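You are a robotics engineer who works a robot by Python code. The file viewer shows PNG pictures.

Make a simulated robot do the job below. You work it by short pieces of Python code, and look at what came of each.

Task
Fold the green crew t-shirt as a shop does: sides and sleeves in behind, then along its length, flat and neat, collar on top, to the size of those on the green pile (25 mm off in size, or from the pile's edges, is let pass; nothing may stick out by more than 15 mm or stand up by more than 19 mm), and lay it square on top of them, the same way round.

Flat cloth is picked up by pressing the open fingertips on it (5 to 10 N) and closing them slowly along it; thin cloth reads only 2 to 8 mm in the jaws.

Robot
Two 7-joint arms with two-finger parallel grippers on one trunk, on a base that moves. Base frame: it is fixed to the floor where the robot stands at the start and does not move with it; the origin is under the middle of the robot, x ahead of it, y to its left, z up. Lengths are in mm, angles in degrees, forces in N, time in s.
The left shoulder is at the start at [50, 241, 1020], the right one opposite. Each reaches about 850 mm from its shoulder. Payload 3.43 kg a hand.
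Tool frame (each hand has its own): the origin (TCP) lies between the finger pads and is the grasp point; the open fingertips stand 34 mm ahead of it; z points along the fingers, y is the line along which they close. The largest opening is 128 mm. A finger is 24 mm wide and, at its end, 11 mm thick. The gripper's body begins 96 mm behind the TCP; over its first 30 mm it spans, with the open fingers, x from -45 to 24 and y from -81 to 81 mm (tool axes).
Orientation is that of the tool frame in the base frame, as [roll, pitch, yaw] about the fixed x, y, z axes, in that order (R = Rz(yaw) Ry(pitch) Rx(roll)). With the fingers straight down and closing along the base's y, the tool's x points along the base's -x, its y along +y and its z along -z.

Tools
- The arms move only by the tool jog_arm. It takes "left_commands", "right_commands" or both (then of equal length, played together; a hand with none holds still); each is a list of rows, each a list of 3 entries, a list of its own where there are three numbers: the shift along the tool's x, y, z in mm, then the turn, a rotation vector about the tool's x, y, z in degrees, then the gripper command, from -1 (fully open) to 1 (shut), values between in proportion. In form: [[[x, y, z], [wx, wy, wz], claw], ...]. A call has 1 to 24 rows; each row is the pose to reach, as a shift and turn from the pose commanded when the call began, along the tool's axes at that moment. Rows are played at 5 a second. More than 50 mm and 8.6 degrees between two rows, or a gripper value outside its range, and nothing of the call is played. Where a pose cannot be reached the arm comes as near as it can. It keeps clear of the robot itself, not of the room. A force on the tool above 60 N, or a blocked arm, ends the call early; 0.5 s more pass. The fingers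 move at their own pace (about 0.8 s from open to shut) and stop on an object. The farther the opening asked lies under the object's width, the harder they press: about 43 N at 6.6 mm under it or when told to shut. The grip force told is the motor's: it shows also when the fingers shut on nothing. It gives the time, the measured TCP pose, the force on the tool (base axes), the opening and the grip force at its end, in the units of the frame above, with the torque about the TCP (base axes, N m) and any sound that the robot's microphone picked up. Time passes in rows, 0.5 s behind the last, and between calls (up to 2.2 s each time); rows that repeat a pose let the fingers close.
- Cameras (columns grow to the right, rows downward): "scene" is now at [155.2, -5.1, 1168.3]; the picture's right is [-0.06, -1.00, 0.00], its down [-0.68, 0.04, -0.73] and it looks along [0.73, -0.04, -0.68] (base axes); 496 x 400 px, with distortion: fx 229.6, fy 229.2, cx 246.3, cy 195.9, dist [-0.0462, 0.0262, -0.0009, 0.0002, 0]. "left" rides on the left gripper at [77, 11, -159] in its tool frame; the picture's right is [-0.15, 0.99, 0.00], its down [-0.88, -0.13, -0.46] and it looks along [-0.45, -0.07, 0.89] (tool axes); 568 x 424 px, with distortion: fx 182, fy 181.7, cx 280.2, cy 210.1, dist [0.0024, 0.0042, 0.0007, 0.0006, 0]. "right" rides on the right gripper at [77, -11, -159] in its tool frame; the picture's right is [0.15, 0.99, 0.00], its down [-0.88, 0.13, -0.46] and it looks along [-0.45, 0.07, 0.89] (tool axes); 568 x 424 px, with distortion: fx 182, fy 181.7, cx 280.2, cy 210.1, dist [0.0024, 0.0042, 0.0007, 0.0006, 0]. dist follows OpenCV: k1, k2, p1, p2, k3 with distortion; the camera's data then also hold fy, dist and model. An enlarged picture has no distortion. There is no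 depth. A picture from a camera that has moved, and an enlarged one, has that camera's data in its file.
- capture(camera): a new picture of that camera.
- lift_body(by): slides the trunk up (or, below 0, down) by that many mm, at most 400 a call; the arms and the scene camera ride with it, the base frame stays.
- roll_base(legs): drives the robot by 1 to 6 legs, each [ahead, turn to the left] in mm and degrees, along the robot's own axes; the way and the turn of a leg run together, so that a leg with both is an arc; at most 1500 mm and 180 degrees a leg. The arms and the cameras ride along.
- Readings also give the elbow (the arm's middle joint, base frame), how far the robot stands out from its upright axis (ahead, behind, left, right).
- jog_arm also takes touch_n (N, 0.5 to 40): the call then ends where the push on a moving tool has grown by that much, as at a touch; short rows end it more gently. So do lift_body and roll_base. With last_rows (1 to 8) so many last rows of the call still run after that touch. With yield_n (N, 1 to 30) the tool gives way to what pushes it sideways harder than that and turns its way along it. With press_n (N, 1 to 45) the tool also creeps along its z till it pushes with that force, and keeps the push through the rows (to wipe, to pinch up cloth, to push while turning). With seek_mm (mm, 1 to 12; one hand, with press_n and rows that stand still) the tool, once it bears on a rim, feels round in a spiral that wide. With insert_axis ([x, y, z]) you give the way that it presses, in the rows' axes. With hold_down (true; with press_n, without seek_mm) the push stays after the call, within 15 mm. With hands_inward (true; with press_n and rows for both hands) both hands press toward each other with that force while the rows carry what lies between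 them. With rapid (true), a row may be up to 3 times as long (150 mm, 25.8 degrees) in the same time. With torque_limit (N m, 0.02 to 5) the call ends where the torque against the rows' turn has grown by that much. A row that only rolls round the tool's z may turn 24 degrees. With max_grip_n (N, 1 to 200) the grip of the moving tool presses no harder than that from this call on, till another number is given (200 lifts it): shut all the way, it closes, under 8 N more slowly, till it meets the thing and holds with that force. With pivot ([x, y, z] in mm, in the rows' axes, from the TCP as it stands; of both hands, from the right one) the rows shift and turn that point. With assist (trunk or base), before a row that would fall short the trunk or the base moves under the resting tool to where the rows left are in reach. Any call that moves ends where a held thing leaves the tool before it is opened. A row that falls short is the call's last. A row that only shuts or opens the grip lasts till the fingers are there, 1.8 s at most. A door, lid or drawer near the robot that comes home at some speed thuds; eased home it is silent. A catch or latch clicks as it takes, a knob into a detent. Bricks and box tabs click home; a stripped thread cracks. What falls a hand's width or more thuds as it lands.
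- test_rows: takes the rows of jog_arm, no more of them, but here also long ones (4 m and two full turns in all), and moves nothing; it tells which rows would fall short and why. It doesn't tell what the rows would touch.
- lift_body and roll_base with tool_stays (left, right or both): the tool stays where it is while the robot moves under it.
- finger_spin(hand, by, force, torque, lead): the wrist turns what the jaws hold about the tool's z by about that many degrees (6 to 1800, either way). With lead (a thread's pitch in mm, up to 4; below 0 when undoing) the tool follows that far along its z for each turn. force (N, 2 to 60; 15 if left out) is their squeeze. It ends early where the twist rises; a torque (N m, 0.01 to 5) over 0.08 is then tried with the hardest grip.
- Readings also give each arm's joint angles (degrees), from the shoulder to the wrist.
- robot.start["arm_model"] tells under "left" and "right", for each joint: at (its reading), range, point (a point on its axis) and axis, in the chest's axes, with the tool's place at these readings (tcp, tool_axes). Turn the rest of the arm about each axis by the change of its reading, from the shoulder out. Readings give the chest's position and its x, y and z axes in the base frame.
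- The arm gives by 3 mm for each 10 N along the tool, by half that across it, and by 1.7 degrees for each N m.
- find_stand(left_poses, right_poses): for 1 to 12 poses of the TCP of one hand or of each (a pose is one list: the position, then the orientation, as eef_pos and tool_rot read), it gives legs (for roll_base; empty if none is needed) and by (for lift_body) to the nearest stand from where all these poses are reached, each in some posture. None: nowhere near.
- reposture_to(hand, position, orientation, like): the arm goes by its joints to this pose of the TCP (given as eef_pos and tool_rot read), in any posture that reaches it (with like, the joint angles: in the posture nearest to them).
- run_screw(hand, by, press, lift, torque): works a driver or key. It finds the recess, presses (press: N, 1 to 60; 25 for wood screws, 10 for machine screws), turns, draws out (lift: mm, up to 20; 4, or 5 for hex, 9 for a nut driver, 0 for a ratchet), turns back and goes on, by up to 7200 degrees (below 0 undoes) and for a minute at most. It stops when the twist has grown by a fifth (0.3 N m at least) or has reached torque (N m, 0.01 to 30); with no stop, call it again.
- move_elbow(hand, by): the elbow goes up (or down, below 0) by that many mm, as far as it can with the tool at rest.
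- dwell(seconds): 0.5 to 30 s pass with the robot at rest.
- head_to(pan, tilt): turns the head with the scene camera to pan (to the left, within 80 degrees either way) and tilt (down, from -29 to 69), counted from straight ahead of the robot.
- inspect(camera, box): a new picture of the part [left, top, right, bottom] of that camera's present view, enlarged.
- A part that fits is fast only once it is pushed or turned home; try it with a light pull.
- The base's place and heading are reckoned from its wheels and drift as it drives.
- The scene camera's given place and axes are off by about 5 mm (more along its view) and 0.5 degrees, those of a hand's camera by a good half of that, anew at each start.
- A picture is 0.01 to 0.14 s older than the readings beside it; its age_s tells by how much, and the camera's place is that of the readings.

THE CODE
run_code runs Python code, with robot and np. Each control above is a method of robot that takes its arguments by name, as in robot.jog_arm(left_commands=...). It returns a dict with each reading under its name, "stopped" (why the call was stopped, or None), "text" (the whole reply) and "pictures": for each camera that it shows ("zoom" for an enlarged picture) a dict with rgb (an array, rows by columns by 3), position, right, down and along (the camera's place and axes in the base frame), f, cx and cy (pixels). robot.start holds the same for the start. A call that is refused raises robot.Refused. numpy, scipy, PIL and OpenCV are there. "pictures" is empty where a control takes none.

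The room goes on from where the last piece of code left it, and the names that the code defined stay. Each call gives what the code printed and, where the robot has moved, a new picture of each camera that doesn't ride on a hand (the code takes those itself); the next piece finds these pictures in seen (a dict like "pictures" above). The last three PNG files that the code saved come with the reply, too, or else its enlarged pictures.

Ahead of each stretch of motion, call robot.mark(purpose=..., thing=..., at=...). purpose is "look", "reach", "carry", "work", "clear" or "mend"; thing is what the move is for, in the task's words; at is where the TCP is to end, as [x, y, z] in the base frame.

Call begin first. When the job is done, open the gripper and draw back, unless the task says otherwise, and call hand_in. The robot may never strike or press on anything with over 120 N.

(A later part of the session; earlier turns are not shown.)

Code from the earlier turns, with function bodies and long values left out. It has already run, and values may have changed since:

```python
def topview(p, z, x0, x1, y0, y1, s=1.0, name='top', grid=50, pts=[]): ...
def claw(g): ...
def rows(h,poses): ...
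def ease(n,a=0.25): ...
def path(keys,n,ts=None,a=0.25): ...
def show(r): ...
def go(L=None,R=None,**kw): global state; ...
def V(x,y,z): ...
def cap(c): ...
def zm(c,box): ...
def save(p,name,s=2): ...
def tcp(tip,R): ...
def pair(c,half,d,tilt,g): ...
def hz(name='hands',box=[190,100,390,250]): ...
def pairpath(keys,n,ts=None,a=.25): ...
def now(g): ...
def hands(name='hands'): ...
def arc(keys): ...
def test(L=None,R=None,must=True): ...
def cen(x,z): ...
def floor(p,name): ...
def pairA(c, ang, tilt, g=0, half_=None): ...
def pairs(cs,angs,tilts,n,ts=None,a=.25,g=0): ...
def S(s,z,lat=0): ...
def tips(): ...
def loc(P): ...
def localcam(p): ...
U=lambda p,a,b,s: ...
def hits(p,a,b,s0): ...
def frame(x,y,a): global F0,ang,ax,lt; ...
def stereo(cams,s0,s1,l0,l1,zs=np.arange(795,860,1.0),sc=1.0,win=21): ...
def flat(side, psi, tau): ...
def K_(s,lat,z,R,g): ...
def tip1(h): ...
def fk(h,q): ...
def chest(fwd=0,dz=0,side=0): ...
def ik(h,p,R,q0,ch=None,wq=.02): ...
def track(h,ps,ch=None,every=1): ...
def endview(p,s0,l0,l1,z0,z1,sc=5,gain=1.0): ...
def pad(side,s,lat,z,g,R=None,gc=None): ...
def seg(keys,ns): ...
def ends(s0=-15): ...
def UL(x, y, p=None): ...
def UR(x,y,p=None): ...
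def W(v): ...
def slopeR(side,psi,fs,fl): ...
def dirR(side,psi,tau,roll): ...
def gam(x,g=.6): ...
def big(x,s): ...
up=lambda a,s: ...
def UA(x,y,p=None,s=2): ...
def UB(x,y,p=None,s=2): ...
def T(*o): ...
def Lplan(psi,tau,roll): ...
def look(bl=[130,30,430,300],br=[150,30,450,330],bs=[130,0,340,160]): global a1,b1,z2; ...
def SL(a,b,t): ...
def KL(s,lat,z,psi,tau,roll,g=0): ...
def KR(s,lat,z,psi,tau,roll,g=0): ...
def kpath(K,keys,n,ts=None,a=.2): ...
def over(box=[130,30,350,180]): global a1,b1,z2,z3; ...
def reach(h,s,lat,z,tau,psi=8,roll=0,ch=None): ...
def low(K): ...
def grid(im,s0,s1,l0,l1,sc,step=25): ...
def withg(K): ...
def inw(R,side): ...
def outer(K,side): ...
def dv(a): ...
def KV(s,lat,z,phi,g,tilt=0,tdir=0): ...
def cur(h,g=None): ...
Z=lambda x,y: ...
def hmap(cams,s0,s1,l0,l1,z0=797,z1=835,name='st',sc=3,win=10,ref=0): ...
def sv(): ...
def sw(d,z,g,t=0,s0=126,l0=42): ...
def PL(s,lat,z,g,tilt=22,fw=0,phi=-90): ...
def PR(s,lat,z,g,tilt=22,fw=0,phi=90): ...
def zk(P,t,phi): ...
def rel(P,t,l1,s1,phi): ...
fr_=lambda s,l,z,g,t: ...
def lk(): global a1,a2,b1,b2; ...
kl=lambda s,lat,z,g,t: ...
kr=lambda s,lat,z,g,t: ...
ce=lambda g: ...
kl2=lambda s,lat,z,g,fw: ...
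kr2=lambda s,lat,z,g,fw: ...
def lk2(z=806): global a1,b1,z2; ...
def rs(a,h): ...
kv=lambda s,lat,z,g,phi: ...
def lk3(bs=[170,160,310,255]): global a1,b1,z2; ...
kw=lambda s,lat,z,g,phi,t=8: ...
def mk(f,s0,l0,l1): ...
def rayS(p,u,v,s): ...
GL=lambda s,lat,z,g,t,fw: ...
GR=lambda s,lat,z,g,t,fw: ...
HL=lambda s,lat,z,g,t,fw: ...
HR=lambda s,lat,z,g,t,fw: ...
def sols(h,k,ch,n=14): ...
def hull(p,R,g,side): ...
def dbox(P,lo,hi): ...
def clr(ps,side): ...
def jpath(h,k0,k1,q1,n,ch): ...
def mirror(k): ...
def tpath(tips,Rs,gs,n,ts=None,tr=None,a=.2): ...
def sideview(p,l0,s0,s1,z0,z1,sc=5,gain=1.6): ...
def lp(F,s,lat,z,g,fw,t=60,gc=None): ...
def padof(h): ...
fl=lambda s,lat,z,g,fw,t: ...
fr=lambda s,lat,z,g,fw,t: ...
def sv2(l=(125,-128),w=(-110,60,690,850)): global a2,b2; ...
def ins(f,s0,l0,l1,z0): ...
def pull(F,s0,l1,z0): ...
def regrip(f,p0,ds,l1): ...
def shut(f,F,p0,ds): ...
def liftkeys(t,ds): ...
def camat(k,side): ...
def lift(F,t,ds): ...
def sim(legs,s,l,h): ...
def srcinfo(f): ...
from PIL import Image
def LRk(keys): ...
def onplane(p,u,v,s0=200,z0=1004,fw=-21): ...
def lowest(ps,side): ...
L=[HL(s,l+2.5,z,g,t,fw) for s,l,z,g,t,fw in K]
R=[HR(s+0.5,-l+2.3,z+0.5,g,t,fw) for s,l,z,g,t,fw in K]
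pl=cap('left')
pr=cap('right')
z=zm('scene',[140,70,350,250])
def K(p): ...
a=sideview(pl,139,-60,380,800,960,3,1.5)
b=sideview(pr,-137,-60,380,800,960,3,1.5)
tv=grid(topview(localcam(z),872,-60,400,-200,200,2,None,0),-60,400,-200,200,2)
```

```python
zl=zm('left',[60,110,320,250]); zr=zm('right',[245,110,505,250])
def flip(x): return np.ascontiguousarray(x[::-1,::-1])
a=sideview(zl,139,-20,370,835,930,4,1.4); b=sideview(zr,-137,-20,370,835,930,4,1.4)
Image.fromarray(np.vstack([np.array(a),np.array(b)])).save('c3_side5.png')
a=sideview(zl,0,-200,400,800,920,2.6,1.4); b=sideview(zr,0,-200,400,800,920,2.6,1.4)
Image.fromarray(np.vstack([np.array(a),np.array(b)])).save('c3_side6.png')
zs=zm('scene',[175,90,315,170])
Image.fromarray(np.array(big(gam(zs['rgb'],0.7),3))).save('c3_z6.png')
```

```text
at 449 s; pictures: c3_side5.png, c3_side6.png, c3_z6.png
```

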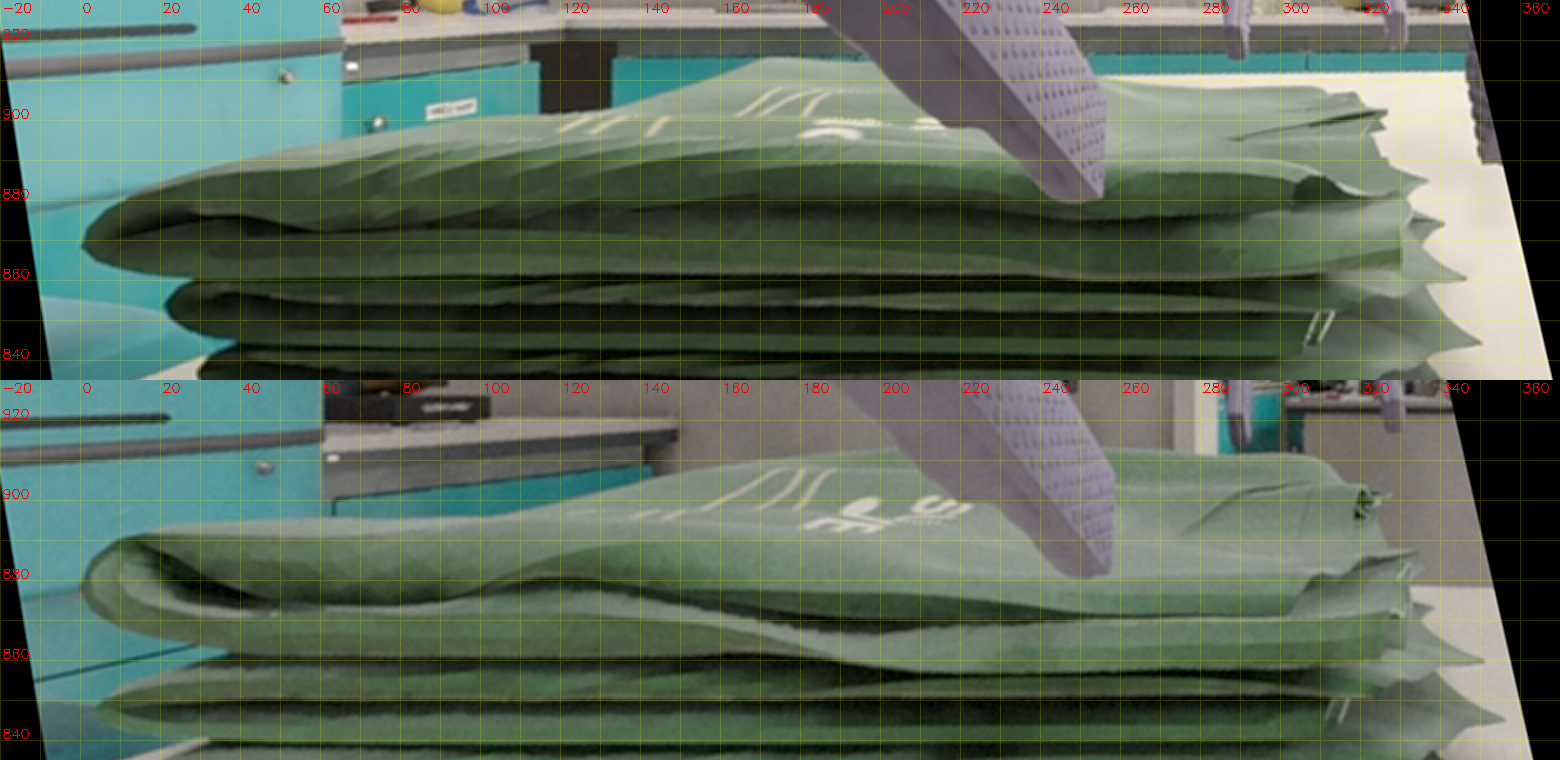

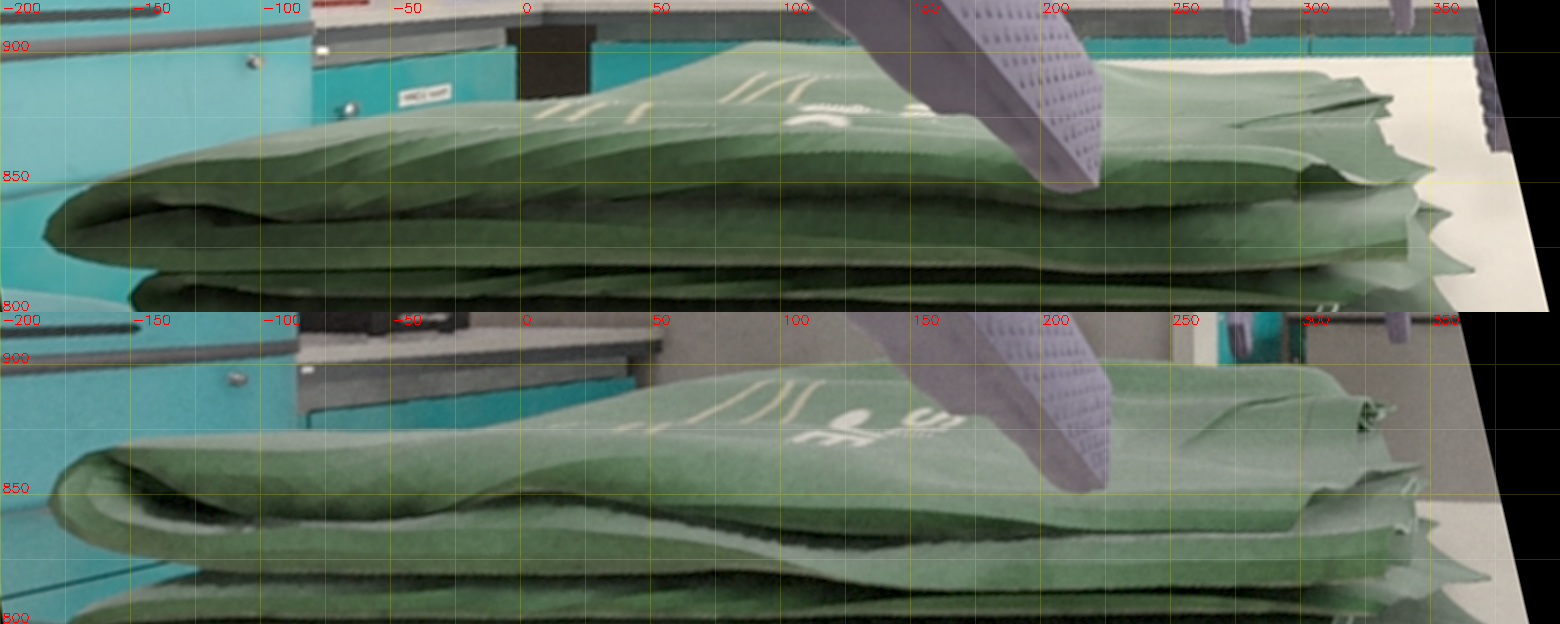

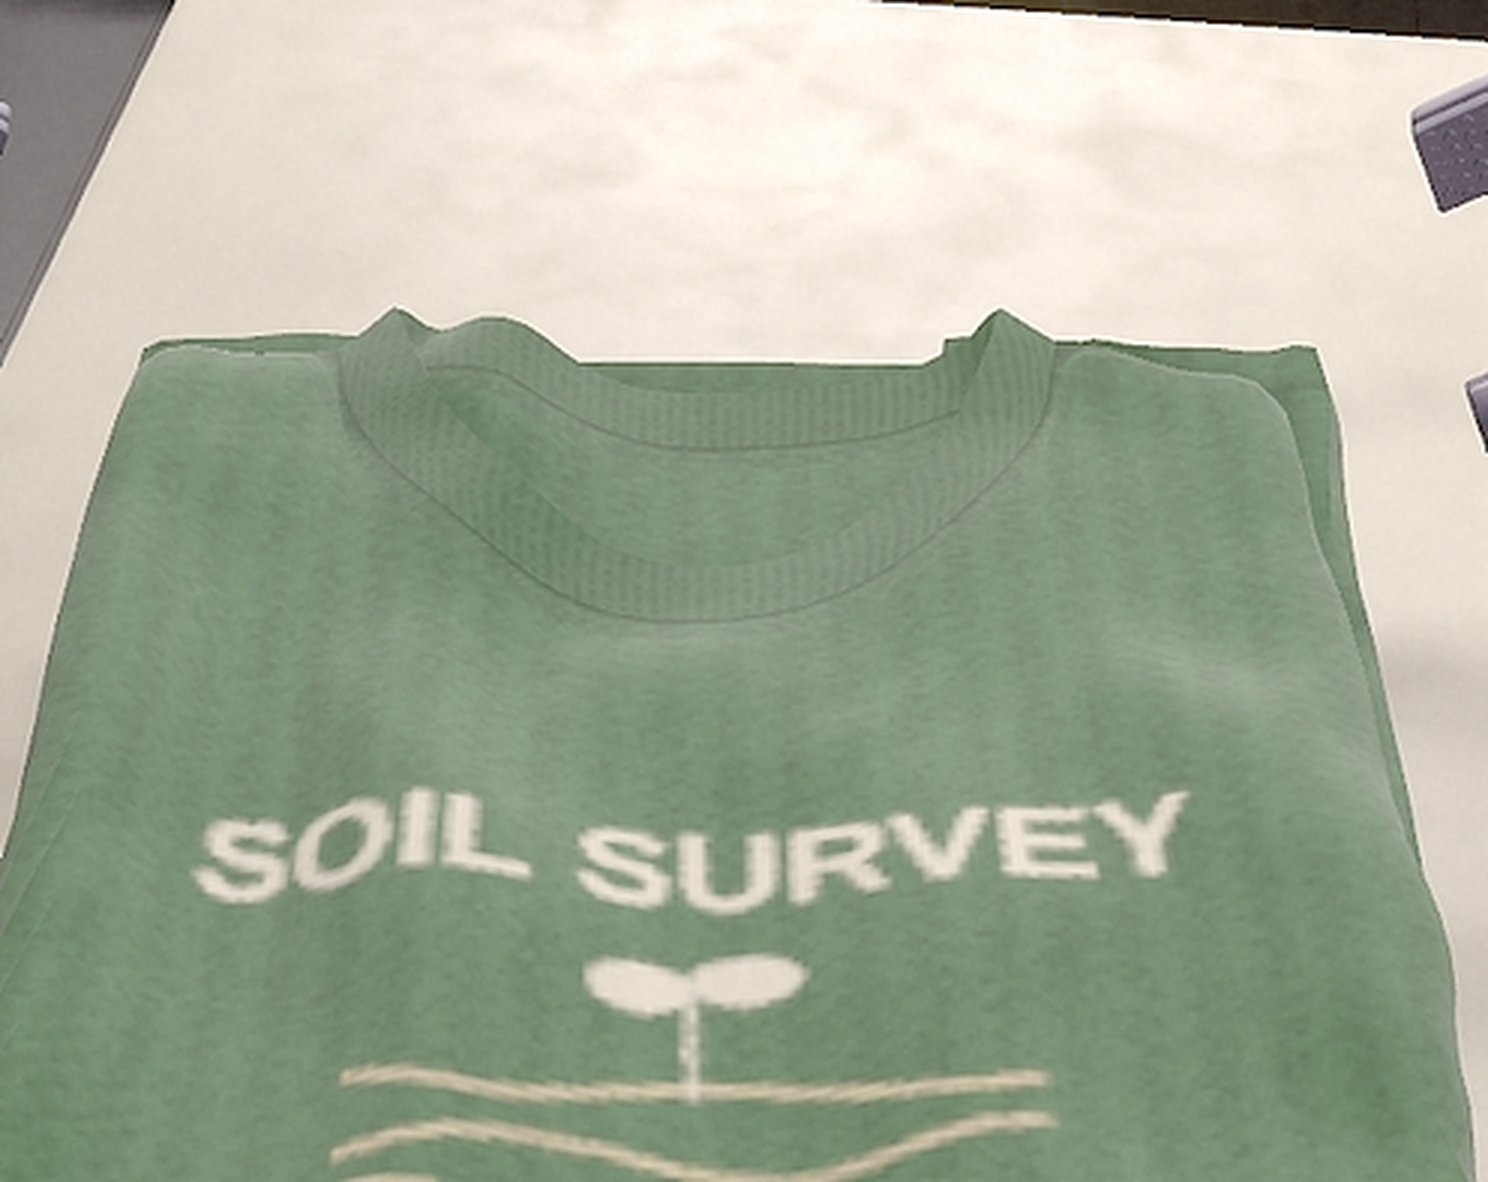

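```python
kL=[(304.3,170,903.3,78,60,5),(297,148,914,45,47,3.5),(287,118,914,10,28,1.5),(283,106,903,0,17,0),(283,105,893,0,15,0)]
kR=[(304.7,-165.7,903,80,60,5),(297,-142,914,45,47,3.5),(287,-110,914,10,28,1.5),(283,-97,901,0,17,0),(283,-96,891,0,15,0)]
L=kpath(HL,kL,11,[0,0.28,0.62,0.86,1],0.2); R=kpath(HR,kR,11,[0,0.28,0.62,0.86,1],0.2)
test(L,R)
robot.mark(purpose='reach',thing='shoulders of the green crew t-shirt',at=[float(x) for x in HL(283,105,873,0,15,0)[0]])
r=go(L,R)
pl=cap('left'); pr=cap('right'); p=cap('scene')
print(tip1('left'),tip1('right'),loc(pl['position']),loc(pr['position']))
zl=zm('left',[170,90,390,260]); zr=zm('right',[170,90,390,260])
a=grid(topview(localcam(zl),876,220,380,20,180,4,None,0),220,380,20,180,4,10)
b=grid(topview(localcam(zr),874,220,380,-180,-20,4,None,0),220,380,-180,-20,4,10)
Image.fromarray(np.hstack([np.array(a),np.array(b)])).save('c3_top7.png')
hands('c3_hands7')
```

```text
every row is in reach
t 451.8 stopped None
left [1585.0, -40.9, 925.9] [179.7, 15.1, 9.1] F [-0.3, 1.4, 0.4] open 0.0 32.9 q [110.4, 14.4, -124.6, 50.6, -42.3, 74.9, 114.9] elb [1724.0, 259.0, 1185.0]
right [1368.2, -75.4, 923.7] [-179.9, 15.3, -170.8] F [-0.7, 0.7, 0.5] open 0.0 31.0 q [109.5, 12.6, -123.6, 49.3, -42.6, 75.1, 115.7] elb [1137.0, 162.0, 1181.0]
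{"left joints allow a turn about the tool's z of": [290.0, -60.0], "right joints allow a turn about the tool's z of": [60.0, -290.0], 'trunk travel left (down, up)': [-261.0, 140.0], 'robot x, y, heading': [1370.4, 547.6, -81.1], 'stands out': [680.0, 280.0, 380.0, 370.0], 'chest position': [1372.5, 545.8, 1089.3], 'head pan, tilt': [-0.1, 54.9], 'stops so far': 1}
[283.  105.6 893.1] [282.6 -96.1 890.9] [ 291.9  229.6 1059.3] [ 293.2 -221.9 1057. ]
at 452 s; pictures: scene, c3_top7.png, c3_hands7.png
```

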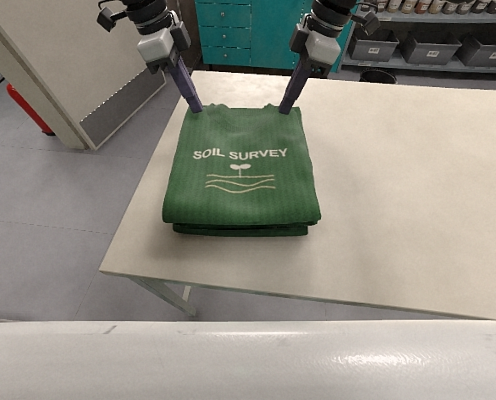

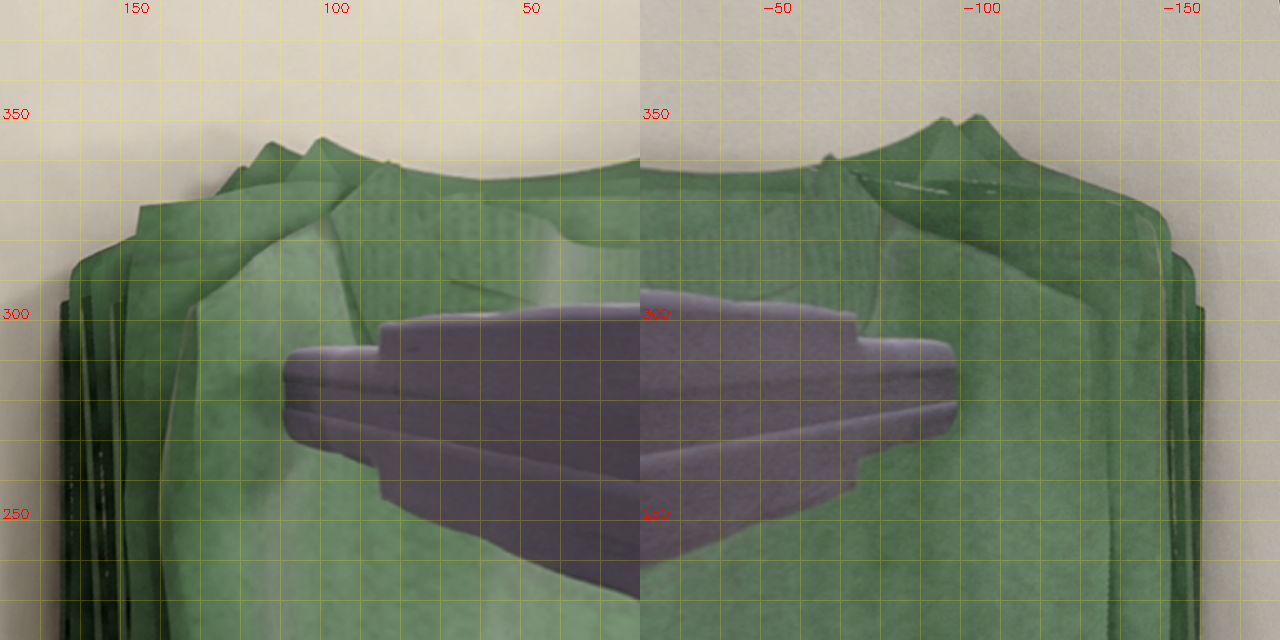

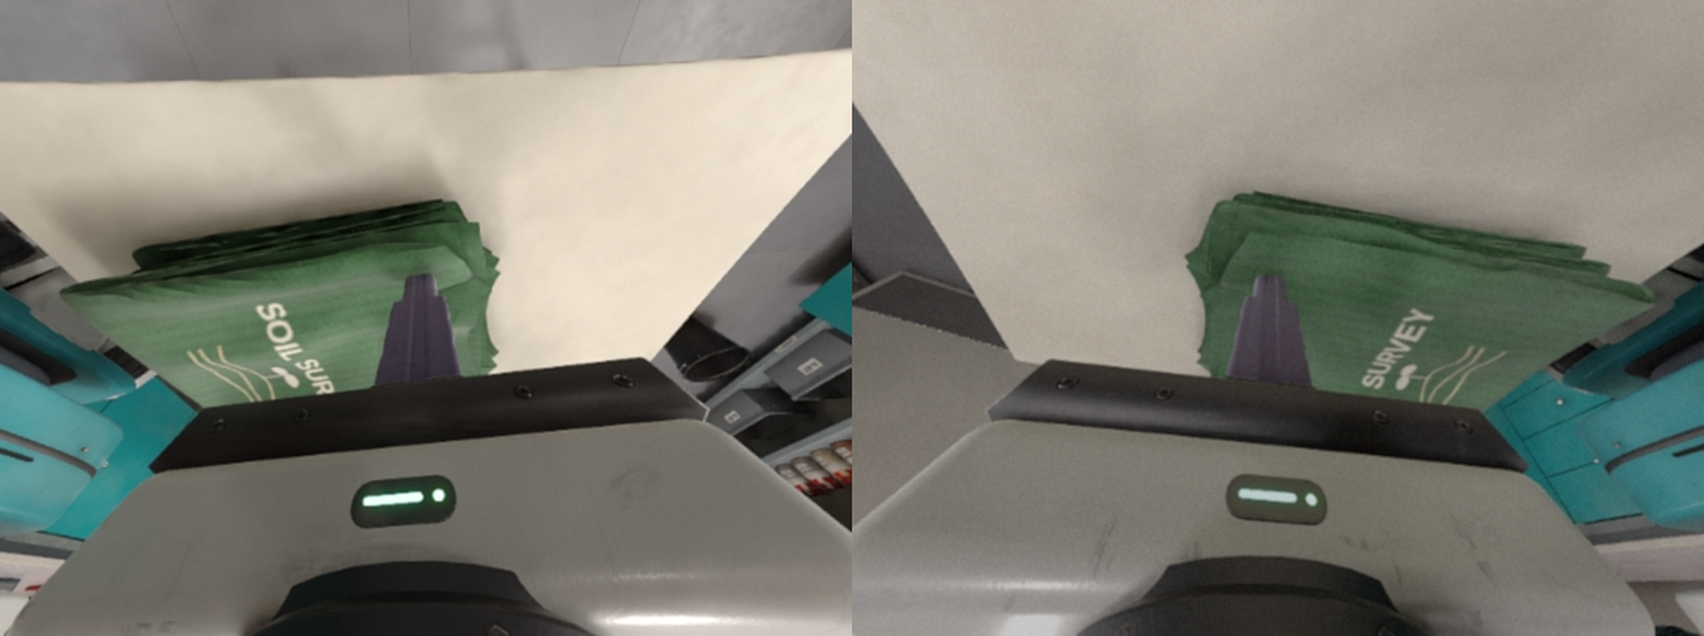

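```python
zsL=np.linspace(893,871,7)[1:]; zsR=np.linspace(891,871,7)[1:]
L=[HL(284,105.5,z,0,15,0) for z in zsL]; R=[HR(284,-96.5,z,0,15,0) for z in zsR]
r=go(L,R,touch_n=6)
print(tip1('left'),tip1('right'))
def shoulders(name,zl_=874,zr_=872):
    global zl,zr
    zl=zm('left',[170,90,390,260]); zr=zm('right',[170,90,390,260])
    a=grid(topview(localcam(zl),zl_,220,380,20,180,4,None,0),220,380,20,180,4,10)
    b=grid(topview(localcam(zr),zr_,220,380,-180,-20,4,None,0),220,380,-180,-20,4,10)
    Image.fromarray(np.hstack([np.array(a),np.array(b)])).save(name+'.png')
shoulders('c3_top8')
z=zm('scene',[140,70,350,250])
tv=grid(topview(localcam(z),872,-60,400,-200,200,2,None,0),-60,400,-200,200,2)
Image.fromarray(np.array(tv)).save('c3_top8b.png')
```

```text
t 453.6 stopped None
left [1585.1, -42.0, 904.0] [-179.8, 15.1, 9.3] F [-2.1, 2.1, 3.4] open 0.0 32.5 q [108.1, 14.1, -124.8, 50.1, -42.8, 73.4, 114.4] elb [1724.0, 255.0, 1173.0]
right [1368.5, -76.9, 904.1] [-179.9, 14.8, -170.8] F [-1.0, -0.6, 2.8] open 0.0 30.9 q [107.8, 12.3, -124.1, 49.2, -43.4, 73.4, 115.5] elb [1140.0, 159.0, 1172.0]
{"left joints allow a turn about the tool's z of": [290.0, -60.0], "right joints allow a turn about the tool's z of": [60.0, -290.0], 'trunk travel left (down, up)': [-261.0, 140.0], 'robot x, y, heading': [1370.4, 547.6, -81.1], 'stands out': [680.0, 280.0, 370.0, 360.0], 'chest position': [1372.4, 546.0, 1089.3], 'head pan, tilt': [-0.1, 54.9], 'stops so far': 1}
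[283.8 105.5 871.2] [284.2 -96.3 871.2]
at 454 s; pictures: scene, c3_top8.png, c3_top8b.png
```

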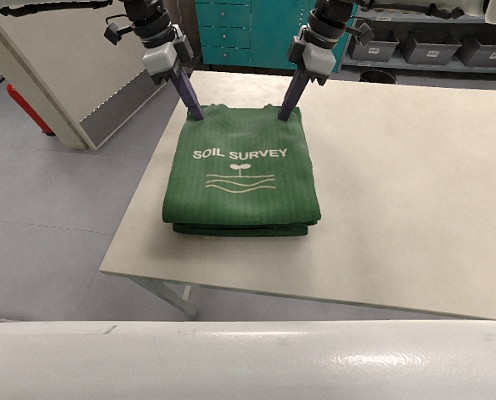

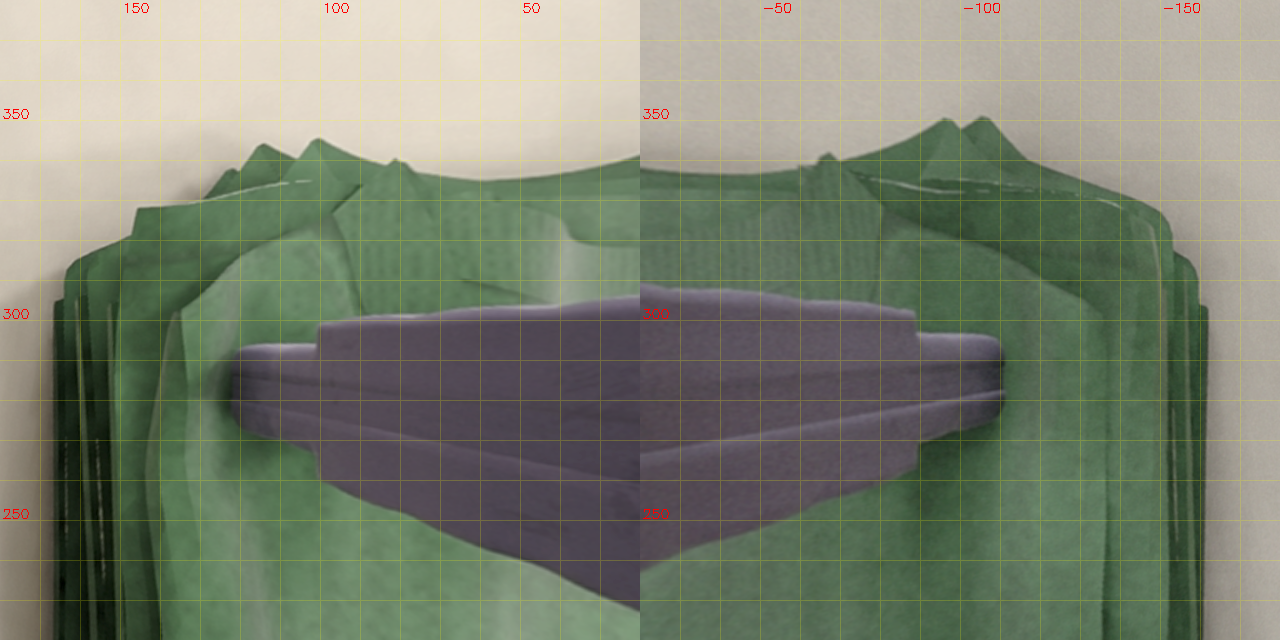

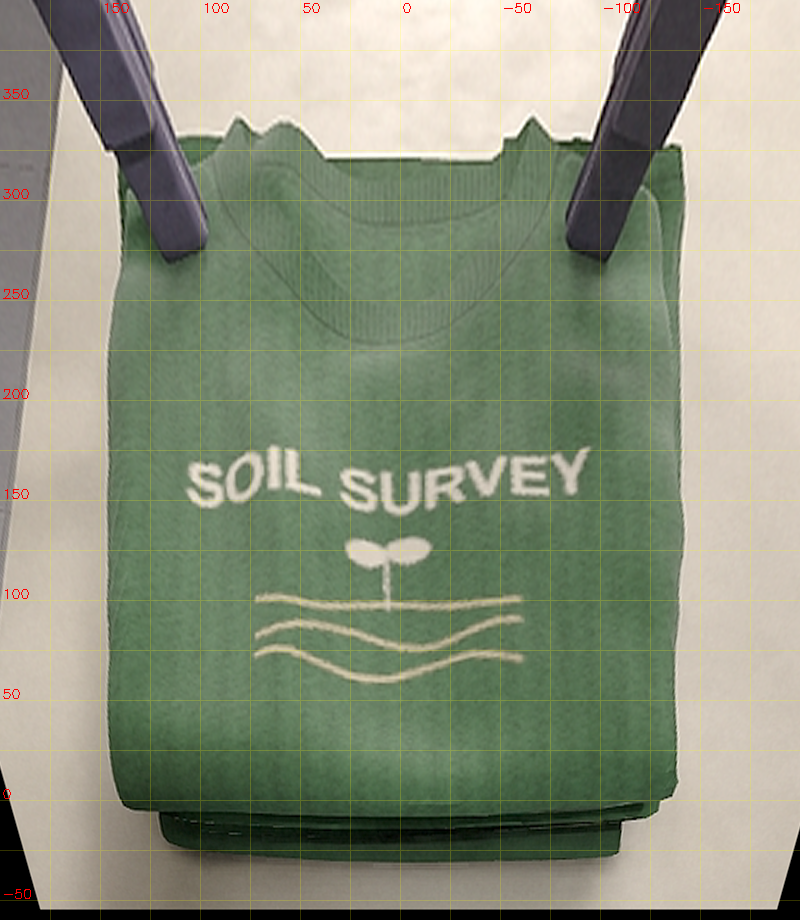

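```python
robot.mark(purpose='work',thing='collar half of the green crew t-shirt, drawn over its hem',at=[float(x) for x in HL(303,106.5,871,0,15,0)[0]])
fs=np.linspace(0,1,5)[1:]
L=[HL(284+10*f,105.5+0.5*f,871,0,15,0) for f in fs]; R=[HR(284+10*f,-96.5-4*f,871,0,15,0) for f in fs]
r=go(L,R)
print(tip1('left'),tip1('right'))
shoulders('c3_top9')
z=zm('scene',[140,70,350,250])
tv=grid(topview(localcam(z),872,-60,400,-200,200,2,None,0),-60,400,-200,200,2)
Image.fromarray(np.array(tv)).save('c3_top9b.png')
```

```text
t 454.7 stopped None
left [1586.3, -51.9, 904.0] [-179.9, 14.8, 8.9] F [-0.3, 2.4, 3.0] open 0.0 32.4 q [106.4, 11.8, -124.4, 44.4, -42.5, 75.6, 112.0] elb [1712.0, 248.0, 1165.0]
right [1366.1, -86.7, 903.7] [-180.0, 14.9, -170.8] F [-0.4, 2.5, 2.4] open 0.0 30.9 q [106.1, 10.8, -123.7, 44.1, -43.0, 75.5, 113.2] elb [1148.0, 157.0, 1164.0]
{"left joints allow a turn about the tool's z of": [290.0, -60.0], "right joints allow a turn about the tool's z of": [60.0, -290.0], 'trunk travel left (down, up)': [-261.0, 140.0], 'robot x, y, heading': [1370.4, 547.6, -81.1], 'stands out': [690.0, 280.0, 360.0, 360.0], 'chest position': [1372.4, 546.1, 1089.3], 'head pan, tilt': [-0.1, 54.9], 'stops so far': 1}
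[293.8 105.3 871.1] [ 293.4 -100.2  870.8]
at 455 s; pictures: scene, c3_top9.png, c3_top9b.png
```

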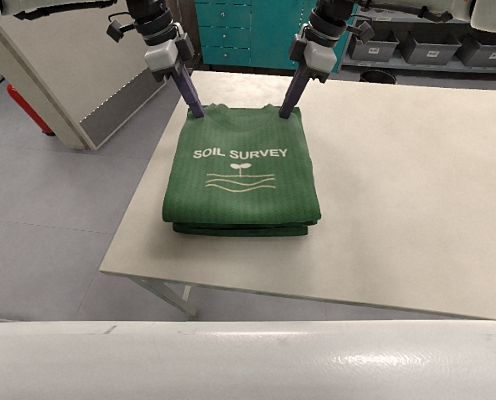

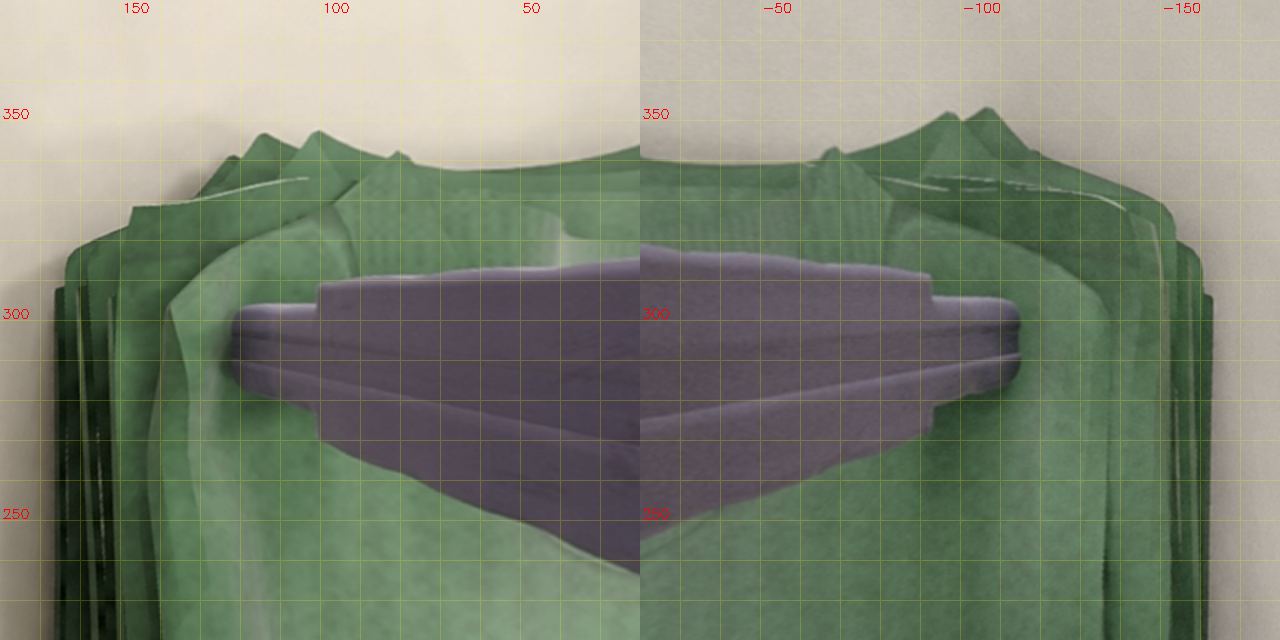

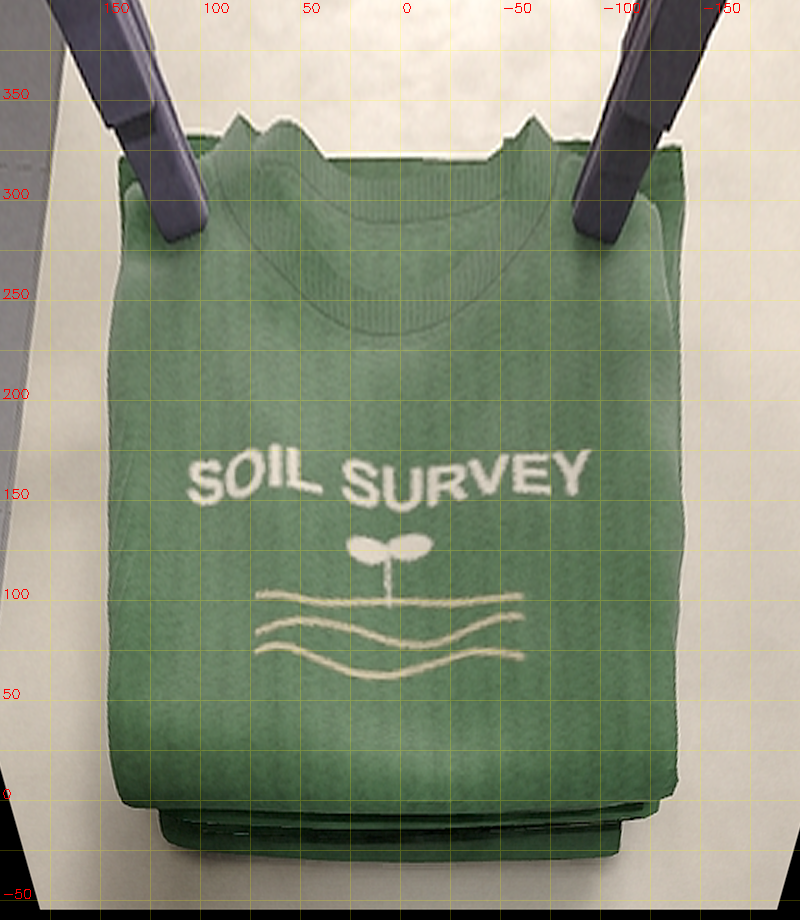

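```python
ks=[(0,869.3),(0,868),(0.2,867.7),(0.5,867.7),(0.8,867.7),(1,867.7)]
L=[HL(294+8*f,105.5+0.3*f,z,0,15,0) for f,z in ks]; R=[HR(293.6+8*f,-100.3-3*f,z,0,15,0) for f,z in ks]
r=go(L,R)
print(tip1('left'),tip1('right'))
shoulders('c3_top10')
z=zm('scene',[140,70,350,250])
tv=grid(topview(localcam(z),872,-60,400,-200,200,2,None,0),-60,400,-200,200,2)
Image.fromarray(np.array(tv)).save('c3_top10b.png')
```

```text
t 456.6 stopped None
left [1588.4, -58.8, 901.8] [-179.9, 14.9, 9.4] F [-1.4, 5.3, 5.4] open 0.0 32.7 q [104.9, 10.2, -124.1, 40.0, -42.3, 77.0, 110.8] elb [1704.0, 244.0, 1157.0]
right [1363.9, -95.2, 902.5] [179.9, 15.0, -171.3] F [0.1, 2.0, 3.6] open 0.0 30.6 q [104.5, 9.3, -123.3, 39.1, -42.7, 77.3, 111.4] elb [1157.0, 155.0, 1156.0]
{"left joints allow a turn about the tool's z of": [290.0, -60.0], "right joints allow a turn about the tool's z of": [60.0, -290.0], 'trunk travel left (down, up)': [-261.0, 140.0], 'robot x, y, heading': [1370.4, 547.6, -81.1], 'stands out': [700.0, 280.0, 350.0, 350.0], 'chest position': [1372.3, 546.6, 1089.3], 'head pan, tilt': [-0.1, 54.9], 'stops so far': 1}
[301.  106.3 868.9] [ 301.5 -103.6  869.7]
at 457 s; pictures: scene, c3_top10.png, c3_top10b.png
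```

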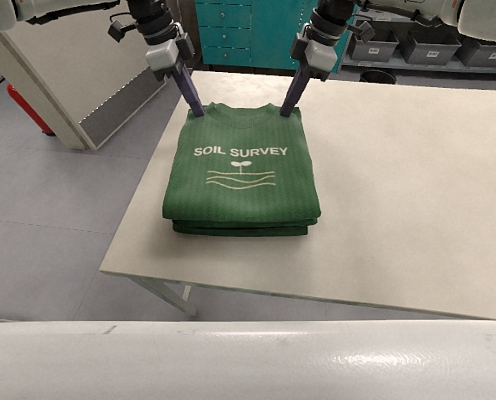

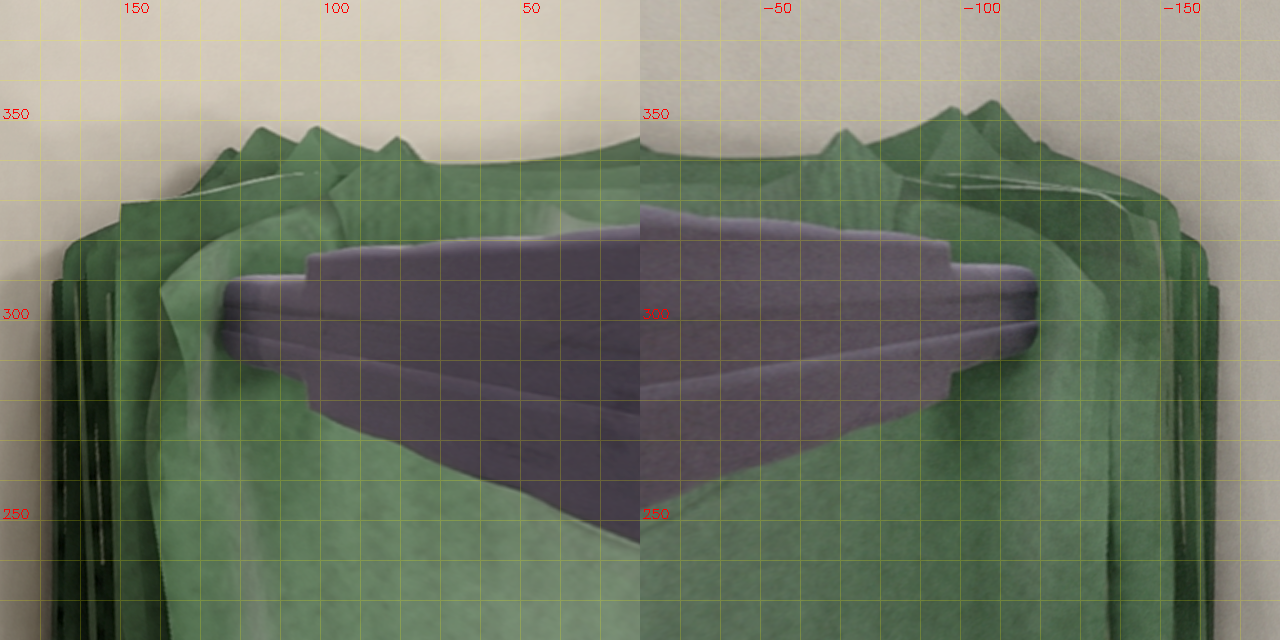

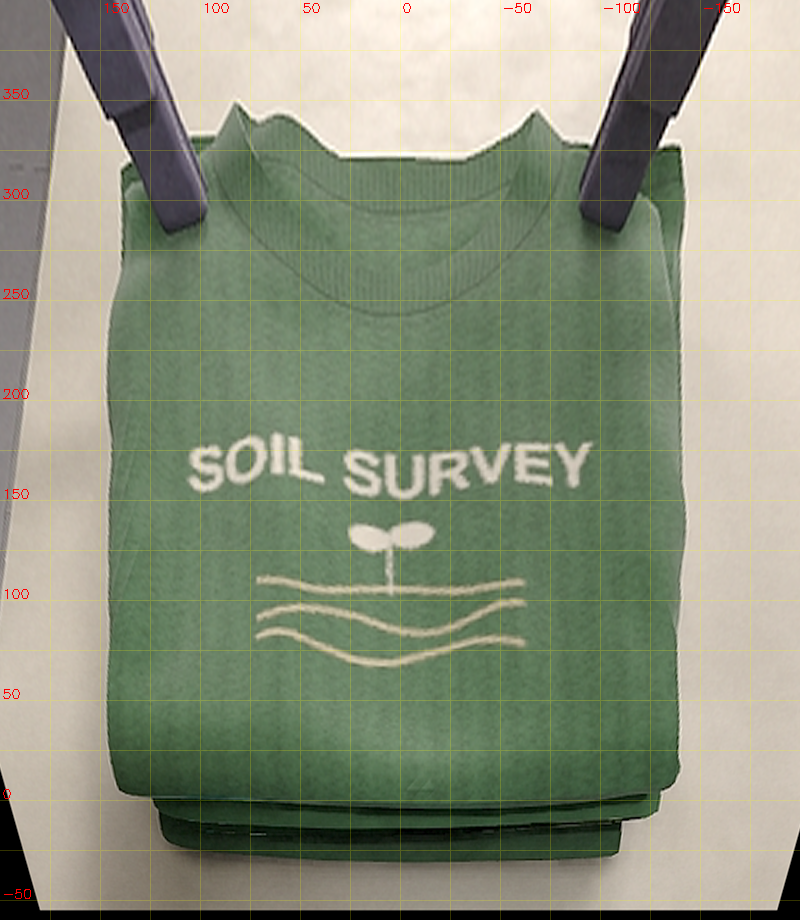

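```python
fs=[0.15,0.4,0.7,0.92,1]
L=[HL(302+8*f,106+1*f,867.7-0.3*f,0,15,0) for f in fs]; R=[HR(301.8+8.5*f,-103.5-3.5*f,867.7-0.3*f,0,15,0) for f in fs]
test(L,R)
r=go(L,R)
print(tip1('left'),tip1('right'))
shoulders('c3_top11')
z=zm('scene',[140,70,350,250])
tv=grid(topview(localcam(z),872,-60,400,-200,200,2,None,0),-60,400,-200,200,2)
Image.fromarray(np.array(tv)).save('c3_top11b.png')
hands('c3_hands11')
```

```text
every row is in reach
t 458.1 stopped None
left [1590.2, -67.6, 901.2] [179.7, 14.9, 8.8] F [-2.1, 5.1, 5.8] open 0.0 32.8 q [103.0, 8.0, -123.7, 34.0, -42.2, 79.0, 108.1] elb [1693.0, 239.0, 1148.0]
right [1362.2, -103.3, 901.4] [179.6, 15.3, -170.8] F [-0.1, 2.8, 5.8] open 0.0 30.8 q [102.3, 7.0, -122.7, 32.2, -42.4, 80.2, 108.0] elb [1170.0, 154.0, 1145.0]
{"left joints allow a turn about the tool's z of": [280.0, -70.0], "right joints allow a turn about the tool's z of": [70.0, -280.0], 'trunk travel left (down, up)': [-261.0, 140.0], 'robot x, y, heading': [1370.4, 547.6, -81.1], 'stands out': [700.0, 280.0, 340.0, 330.0], 'chest position': [1372.3, 546.9, 1089.3], 'head pan, tilt': [-0.1, 54.9], 'stops so far': 1}
[310.1 106.6 868.3] [ 309.  -106.4  868.6]
at 458 s; pictures: scene, c3_top11.png, c3_top11b.png, c3_hands11.png
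```

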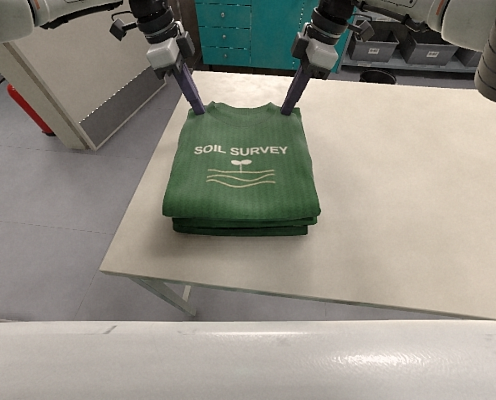

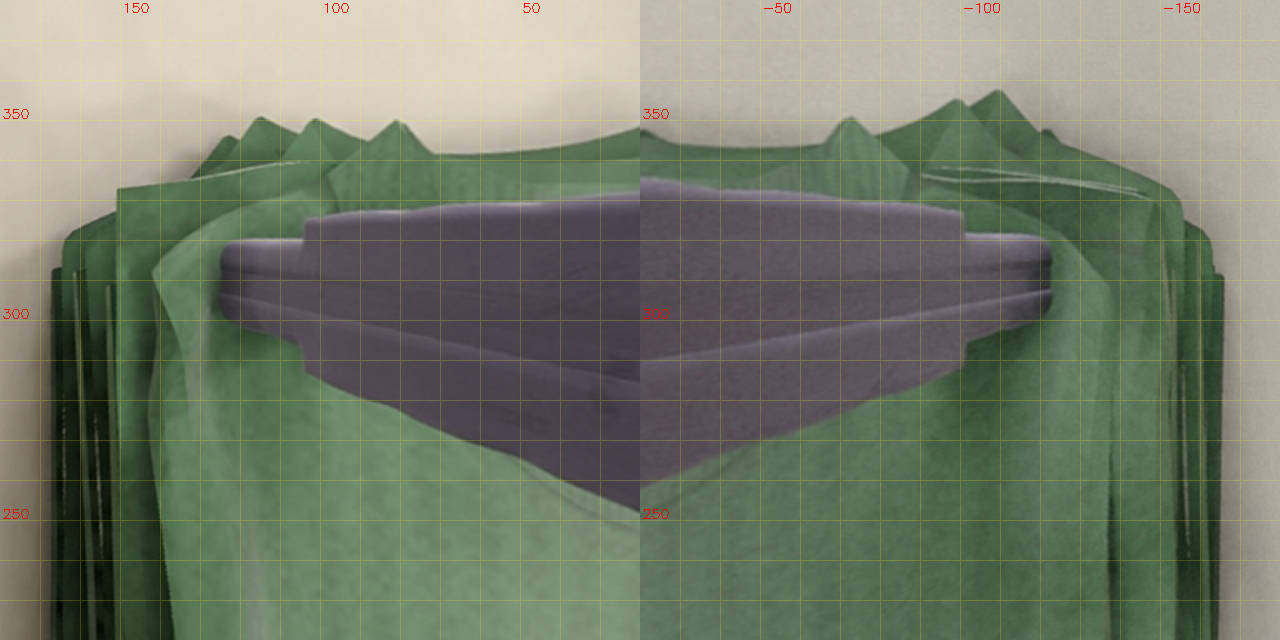

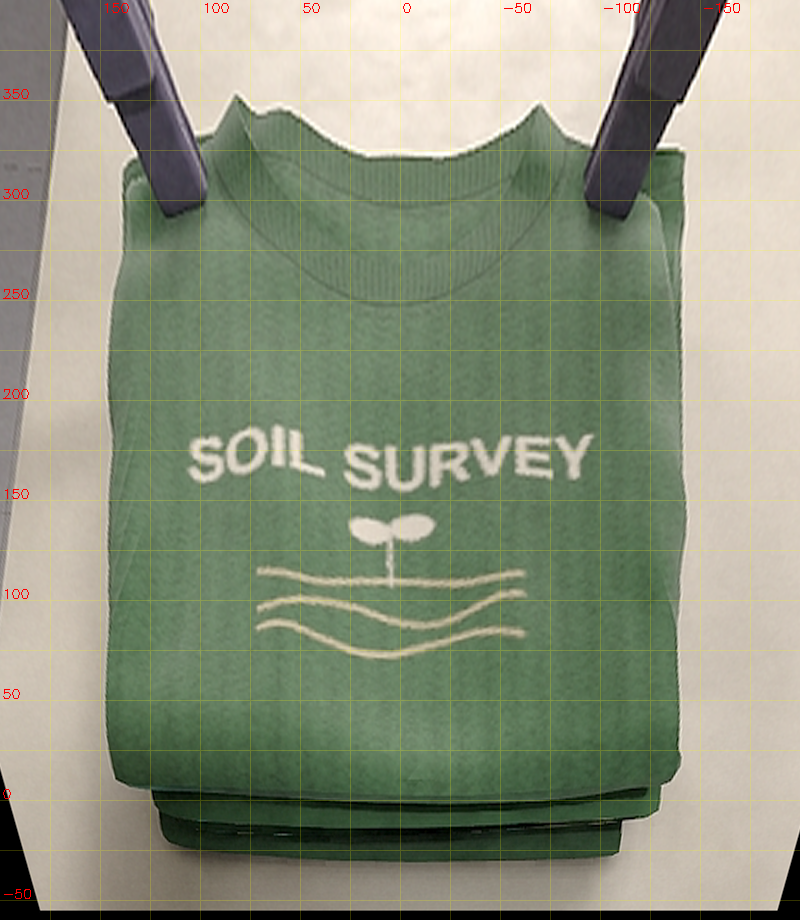

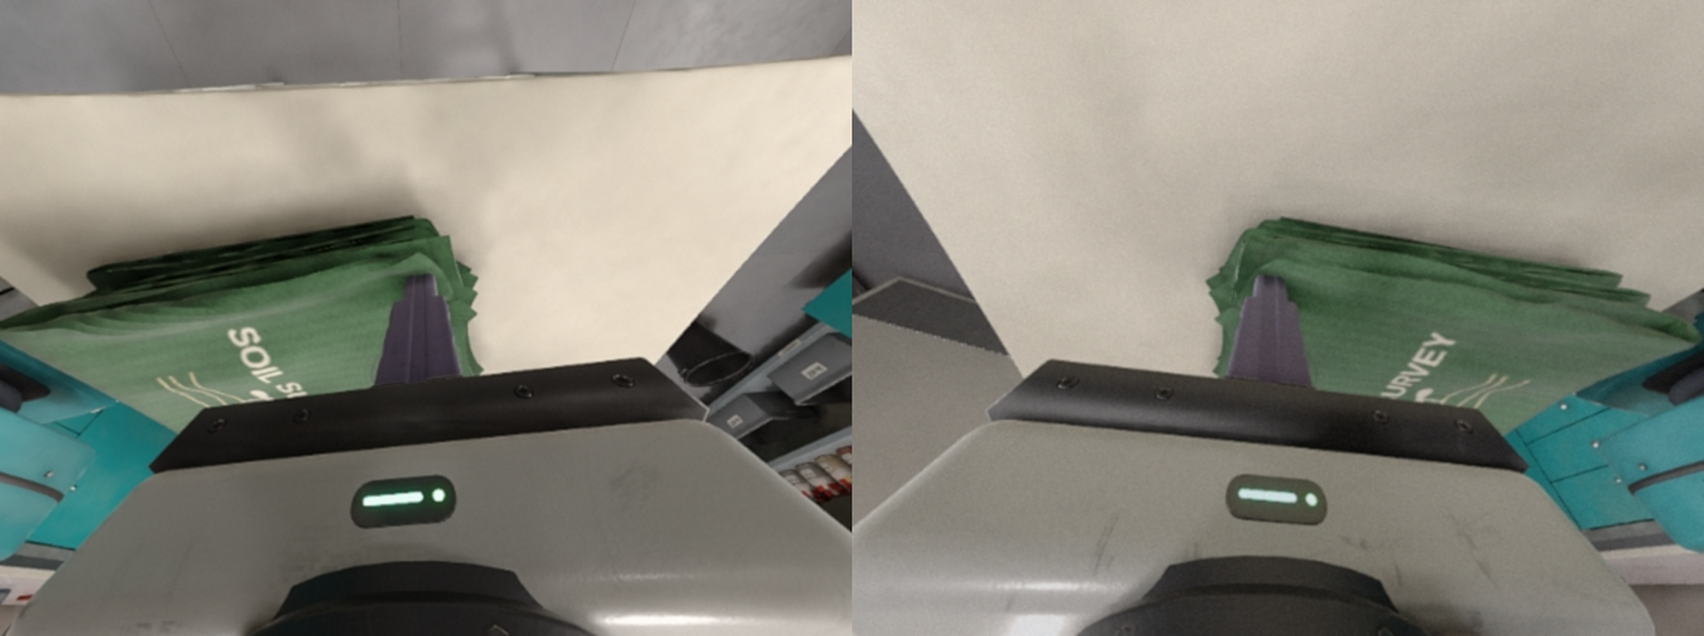

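```python
kL=[(310,106.8,868,0,15,0),(309.5,107.5,884,0,15,0),(300,120,903,0,22,1),(270,152,915,0,38,2),(240,178,915,0,50,2)]
kR=[(309.5,-106.7,868,0,15,0),(309,-107.5,884,0,15,0),(300,-119,903,0,22,1),(270,-150,915,0,38,2),(240,-176,915,0,50,2)]
ts=[0,0.2,0.42,0.72,1]
L=kpath(HL,kL,11,ts,0.2); R=kpath(HR,kR,11,ts,0.2)
test(L,R)
robot.mark(purpose='clear',thing='green crew t-shirt on the green pile',at=[float(x) for x in L[-1][0]])
r=go(L,R)
pl=cap('left'); pr=cap('right')
print(tip1('left'),tip1('right'),loc(pl['position']),loc(pr['position']))
zl=zm('left',[80,80,400,260]); zr=zm('right',[165,80,485,260])
a=sideview(zl,139,-20,370,835,930,4,1.4); b=sideview(zr,-137,-20,370,835,930,4,1.4)
Image.fromarray(np.vstack([np.array(a),np.array(b)])).save('c3_side12.png')
z=zm('scene',[140,70,350,250])
tv=grid(topview(localcam(z),872,-60,400,-200,200,2,None,0),-60,400,-200,200,2)
Image.fromarray(np.array(tv)).save('c3_top12b.png')
Image.fromarray(np.array(big(gam(z['rgb'],0.7),2))).save('c3_z12.png')
```

```text
every row is in reach
t 460.8 stopped None
left [1666.9, 14.9, 934.3] [176.9, 50.1, 6.6] F [-0.5, 2.5, 1.0] open 0.0 32.2 q [100.3, 46.5, -109.9, 64.9, -27.6, 71.1, 92.7] elb [1863.0, 346.0, 1123.0]
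right [1264.7, -49.2, 933.9] [-176.1, 49.4, -168.1] F [-0.6, 0.7, -0.6] open 0.0 31.6 q [100.6, 46.6, -109.6, 66.7, -28.9, 69.4, 94.0] elb [968.0, 203.0, 1124.0]
{"left joints allow a turn about the tool's z of": [280.0, -90.0], "right joints allow a turn about the tool's z of": [90.0, -280.0], 'trunk travel left (down, up)': [-261.0, 140.0], 'robot x, y, heading': [1370.4, 547.6, -81.1], 'stands out': [630.0, 280.0, 520.0, 520.0], 'chest position': [1372.3, 545.8, 1089.3], 'head pan, tilt': [-0.1, 54.9], 'stops so far': 1}
[241.4 178.1 912.5] [ 241.4 -177.3  911.8] [249.3 374.4 977.7] [ 248.4 -374.9  978.6]
at 461 s; pictures: scene, c3_side12.png, c3_top12b.png, c3_z12.png
```

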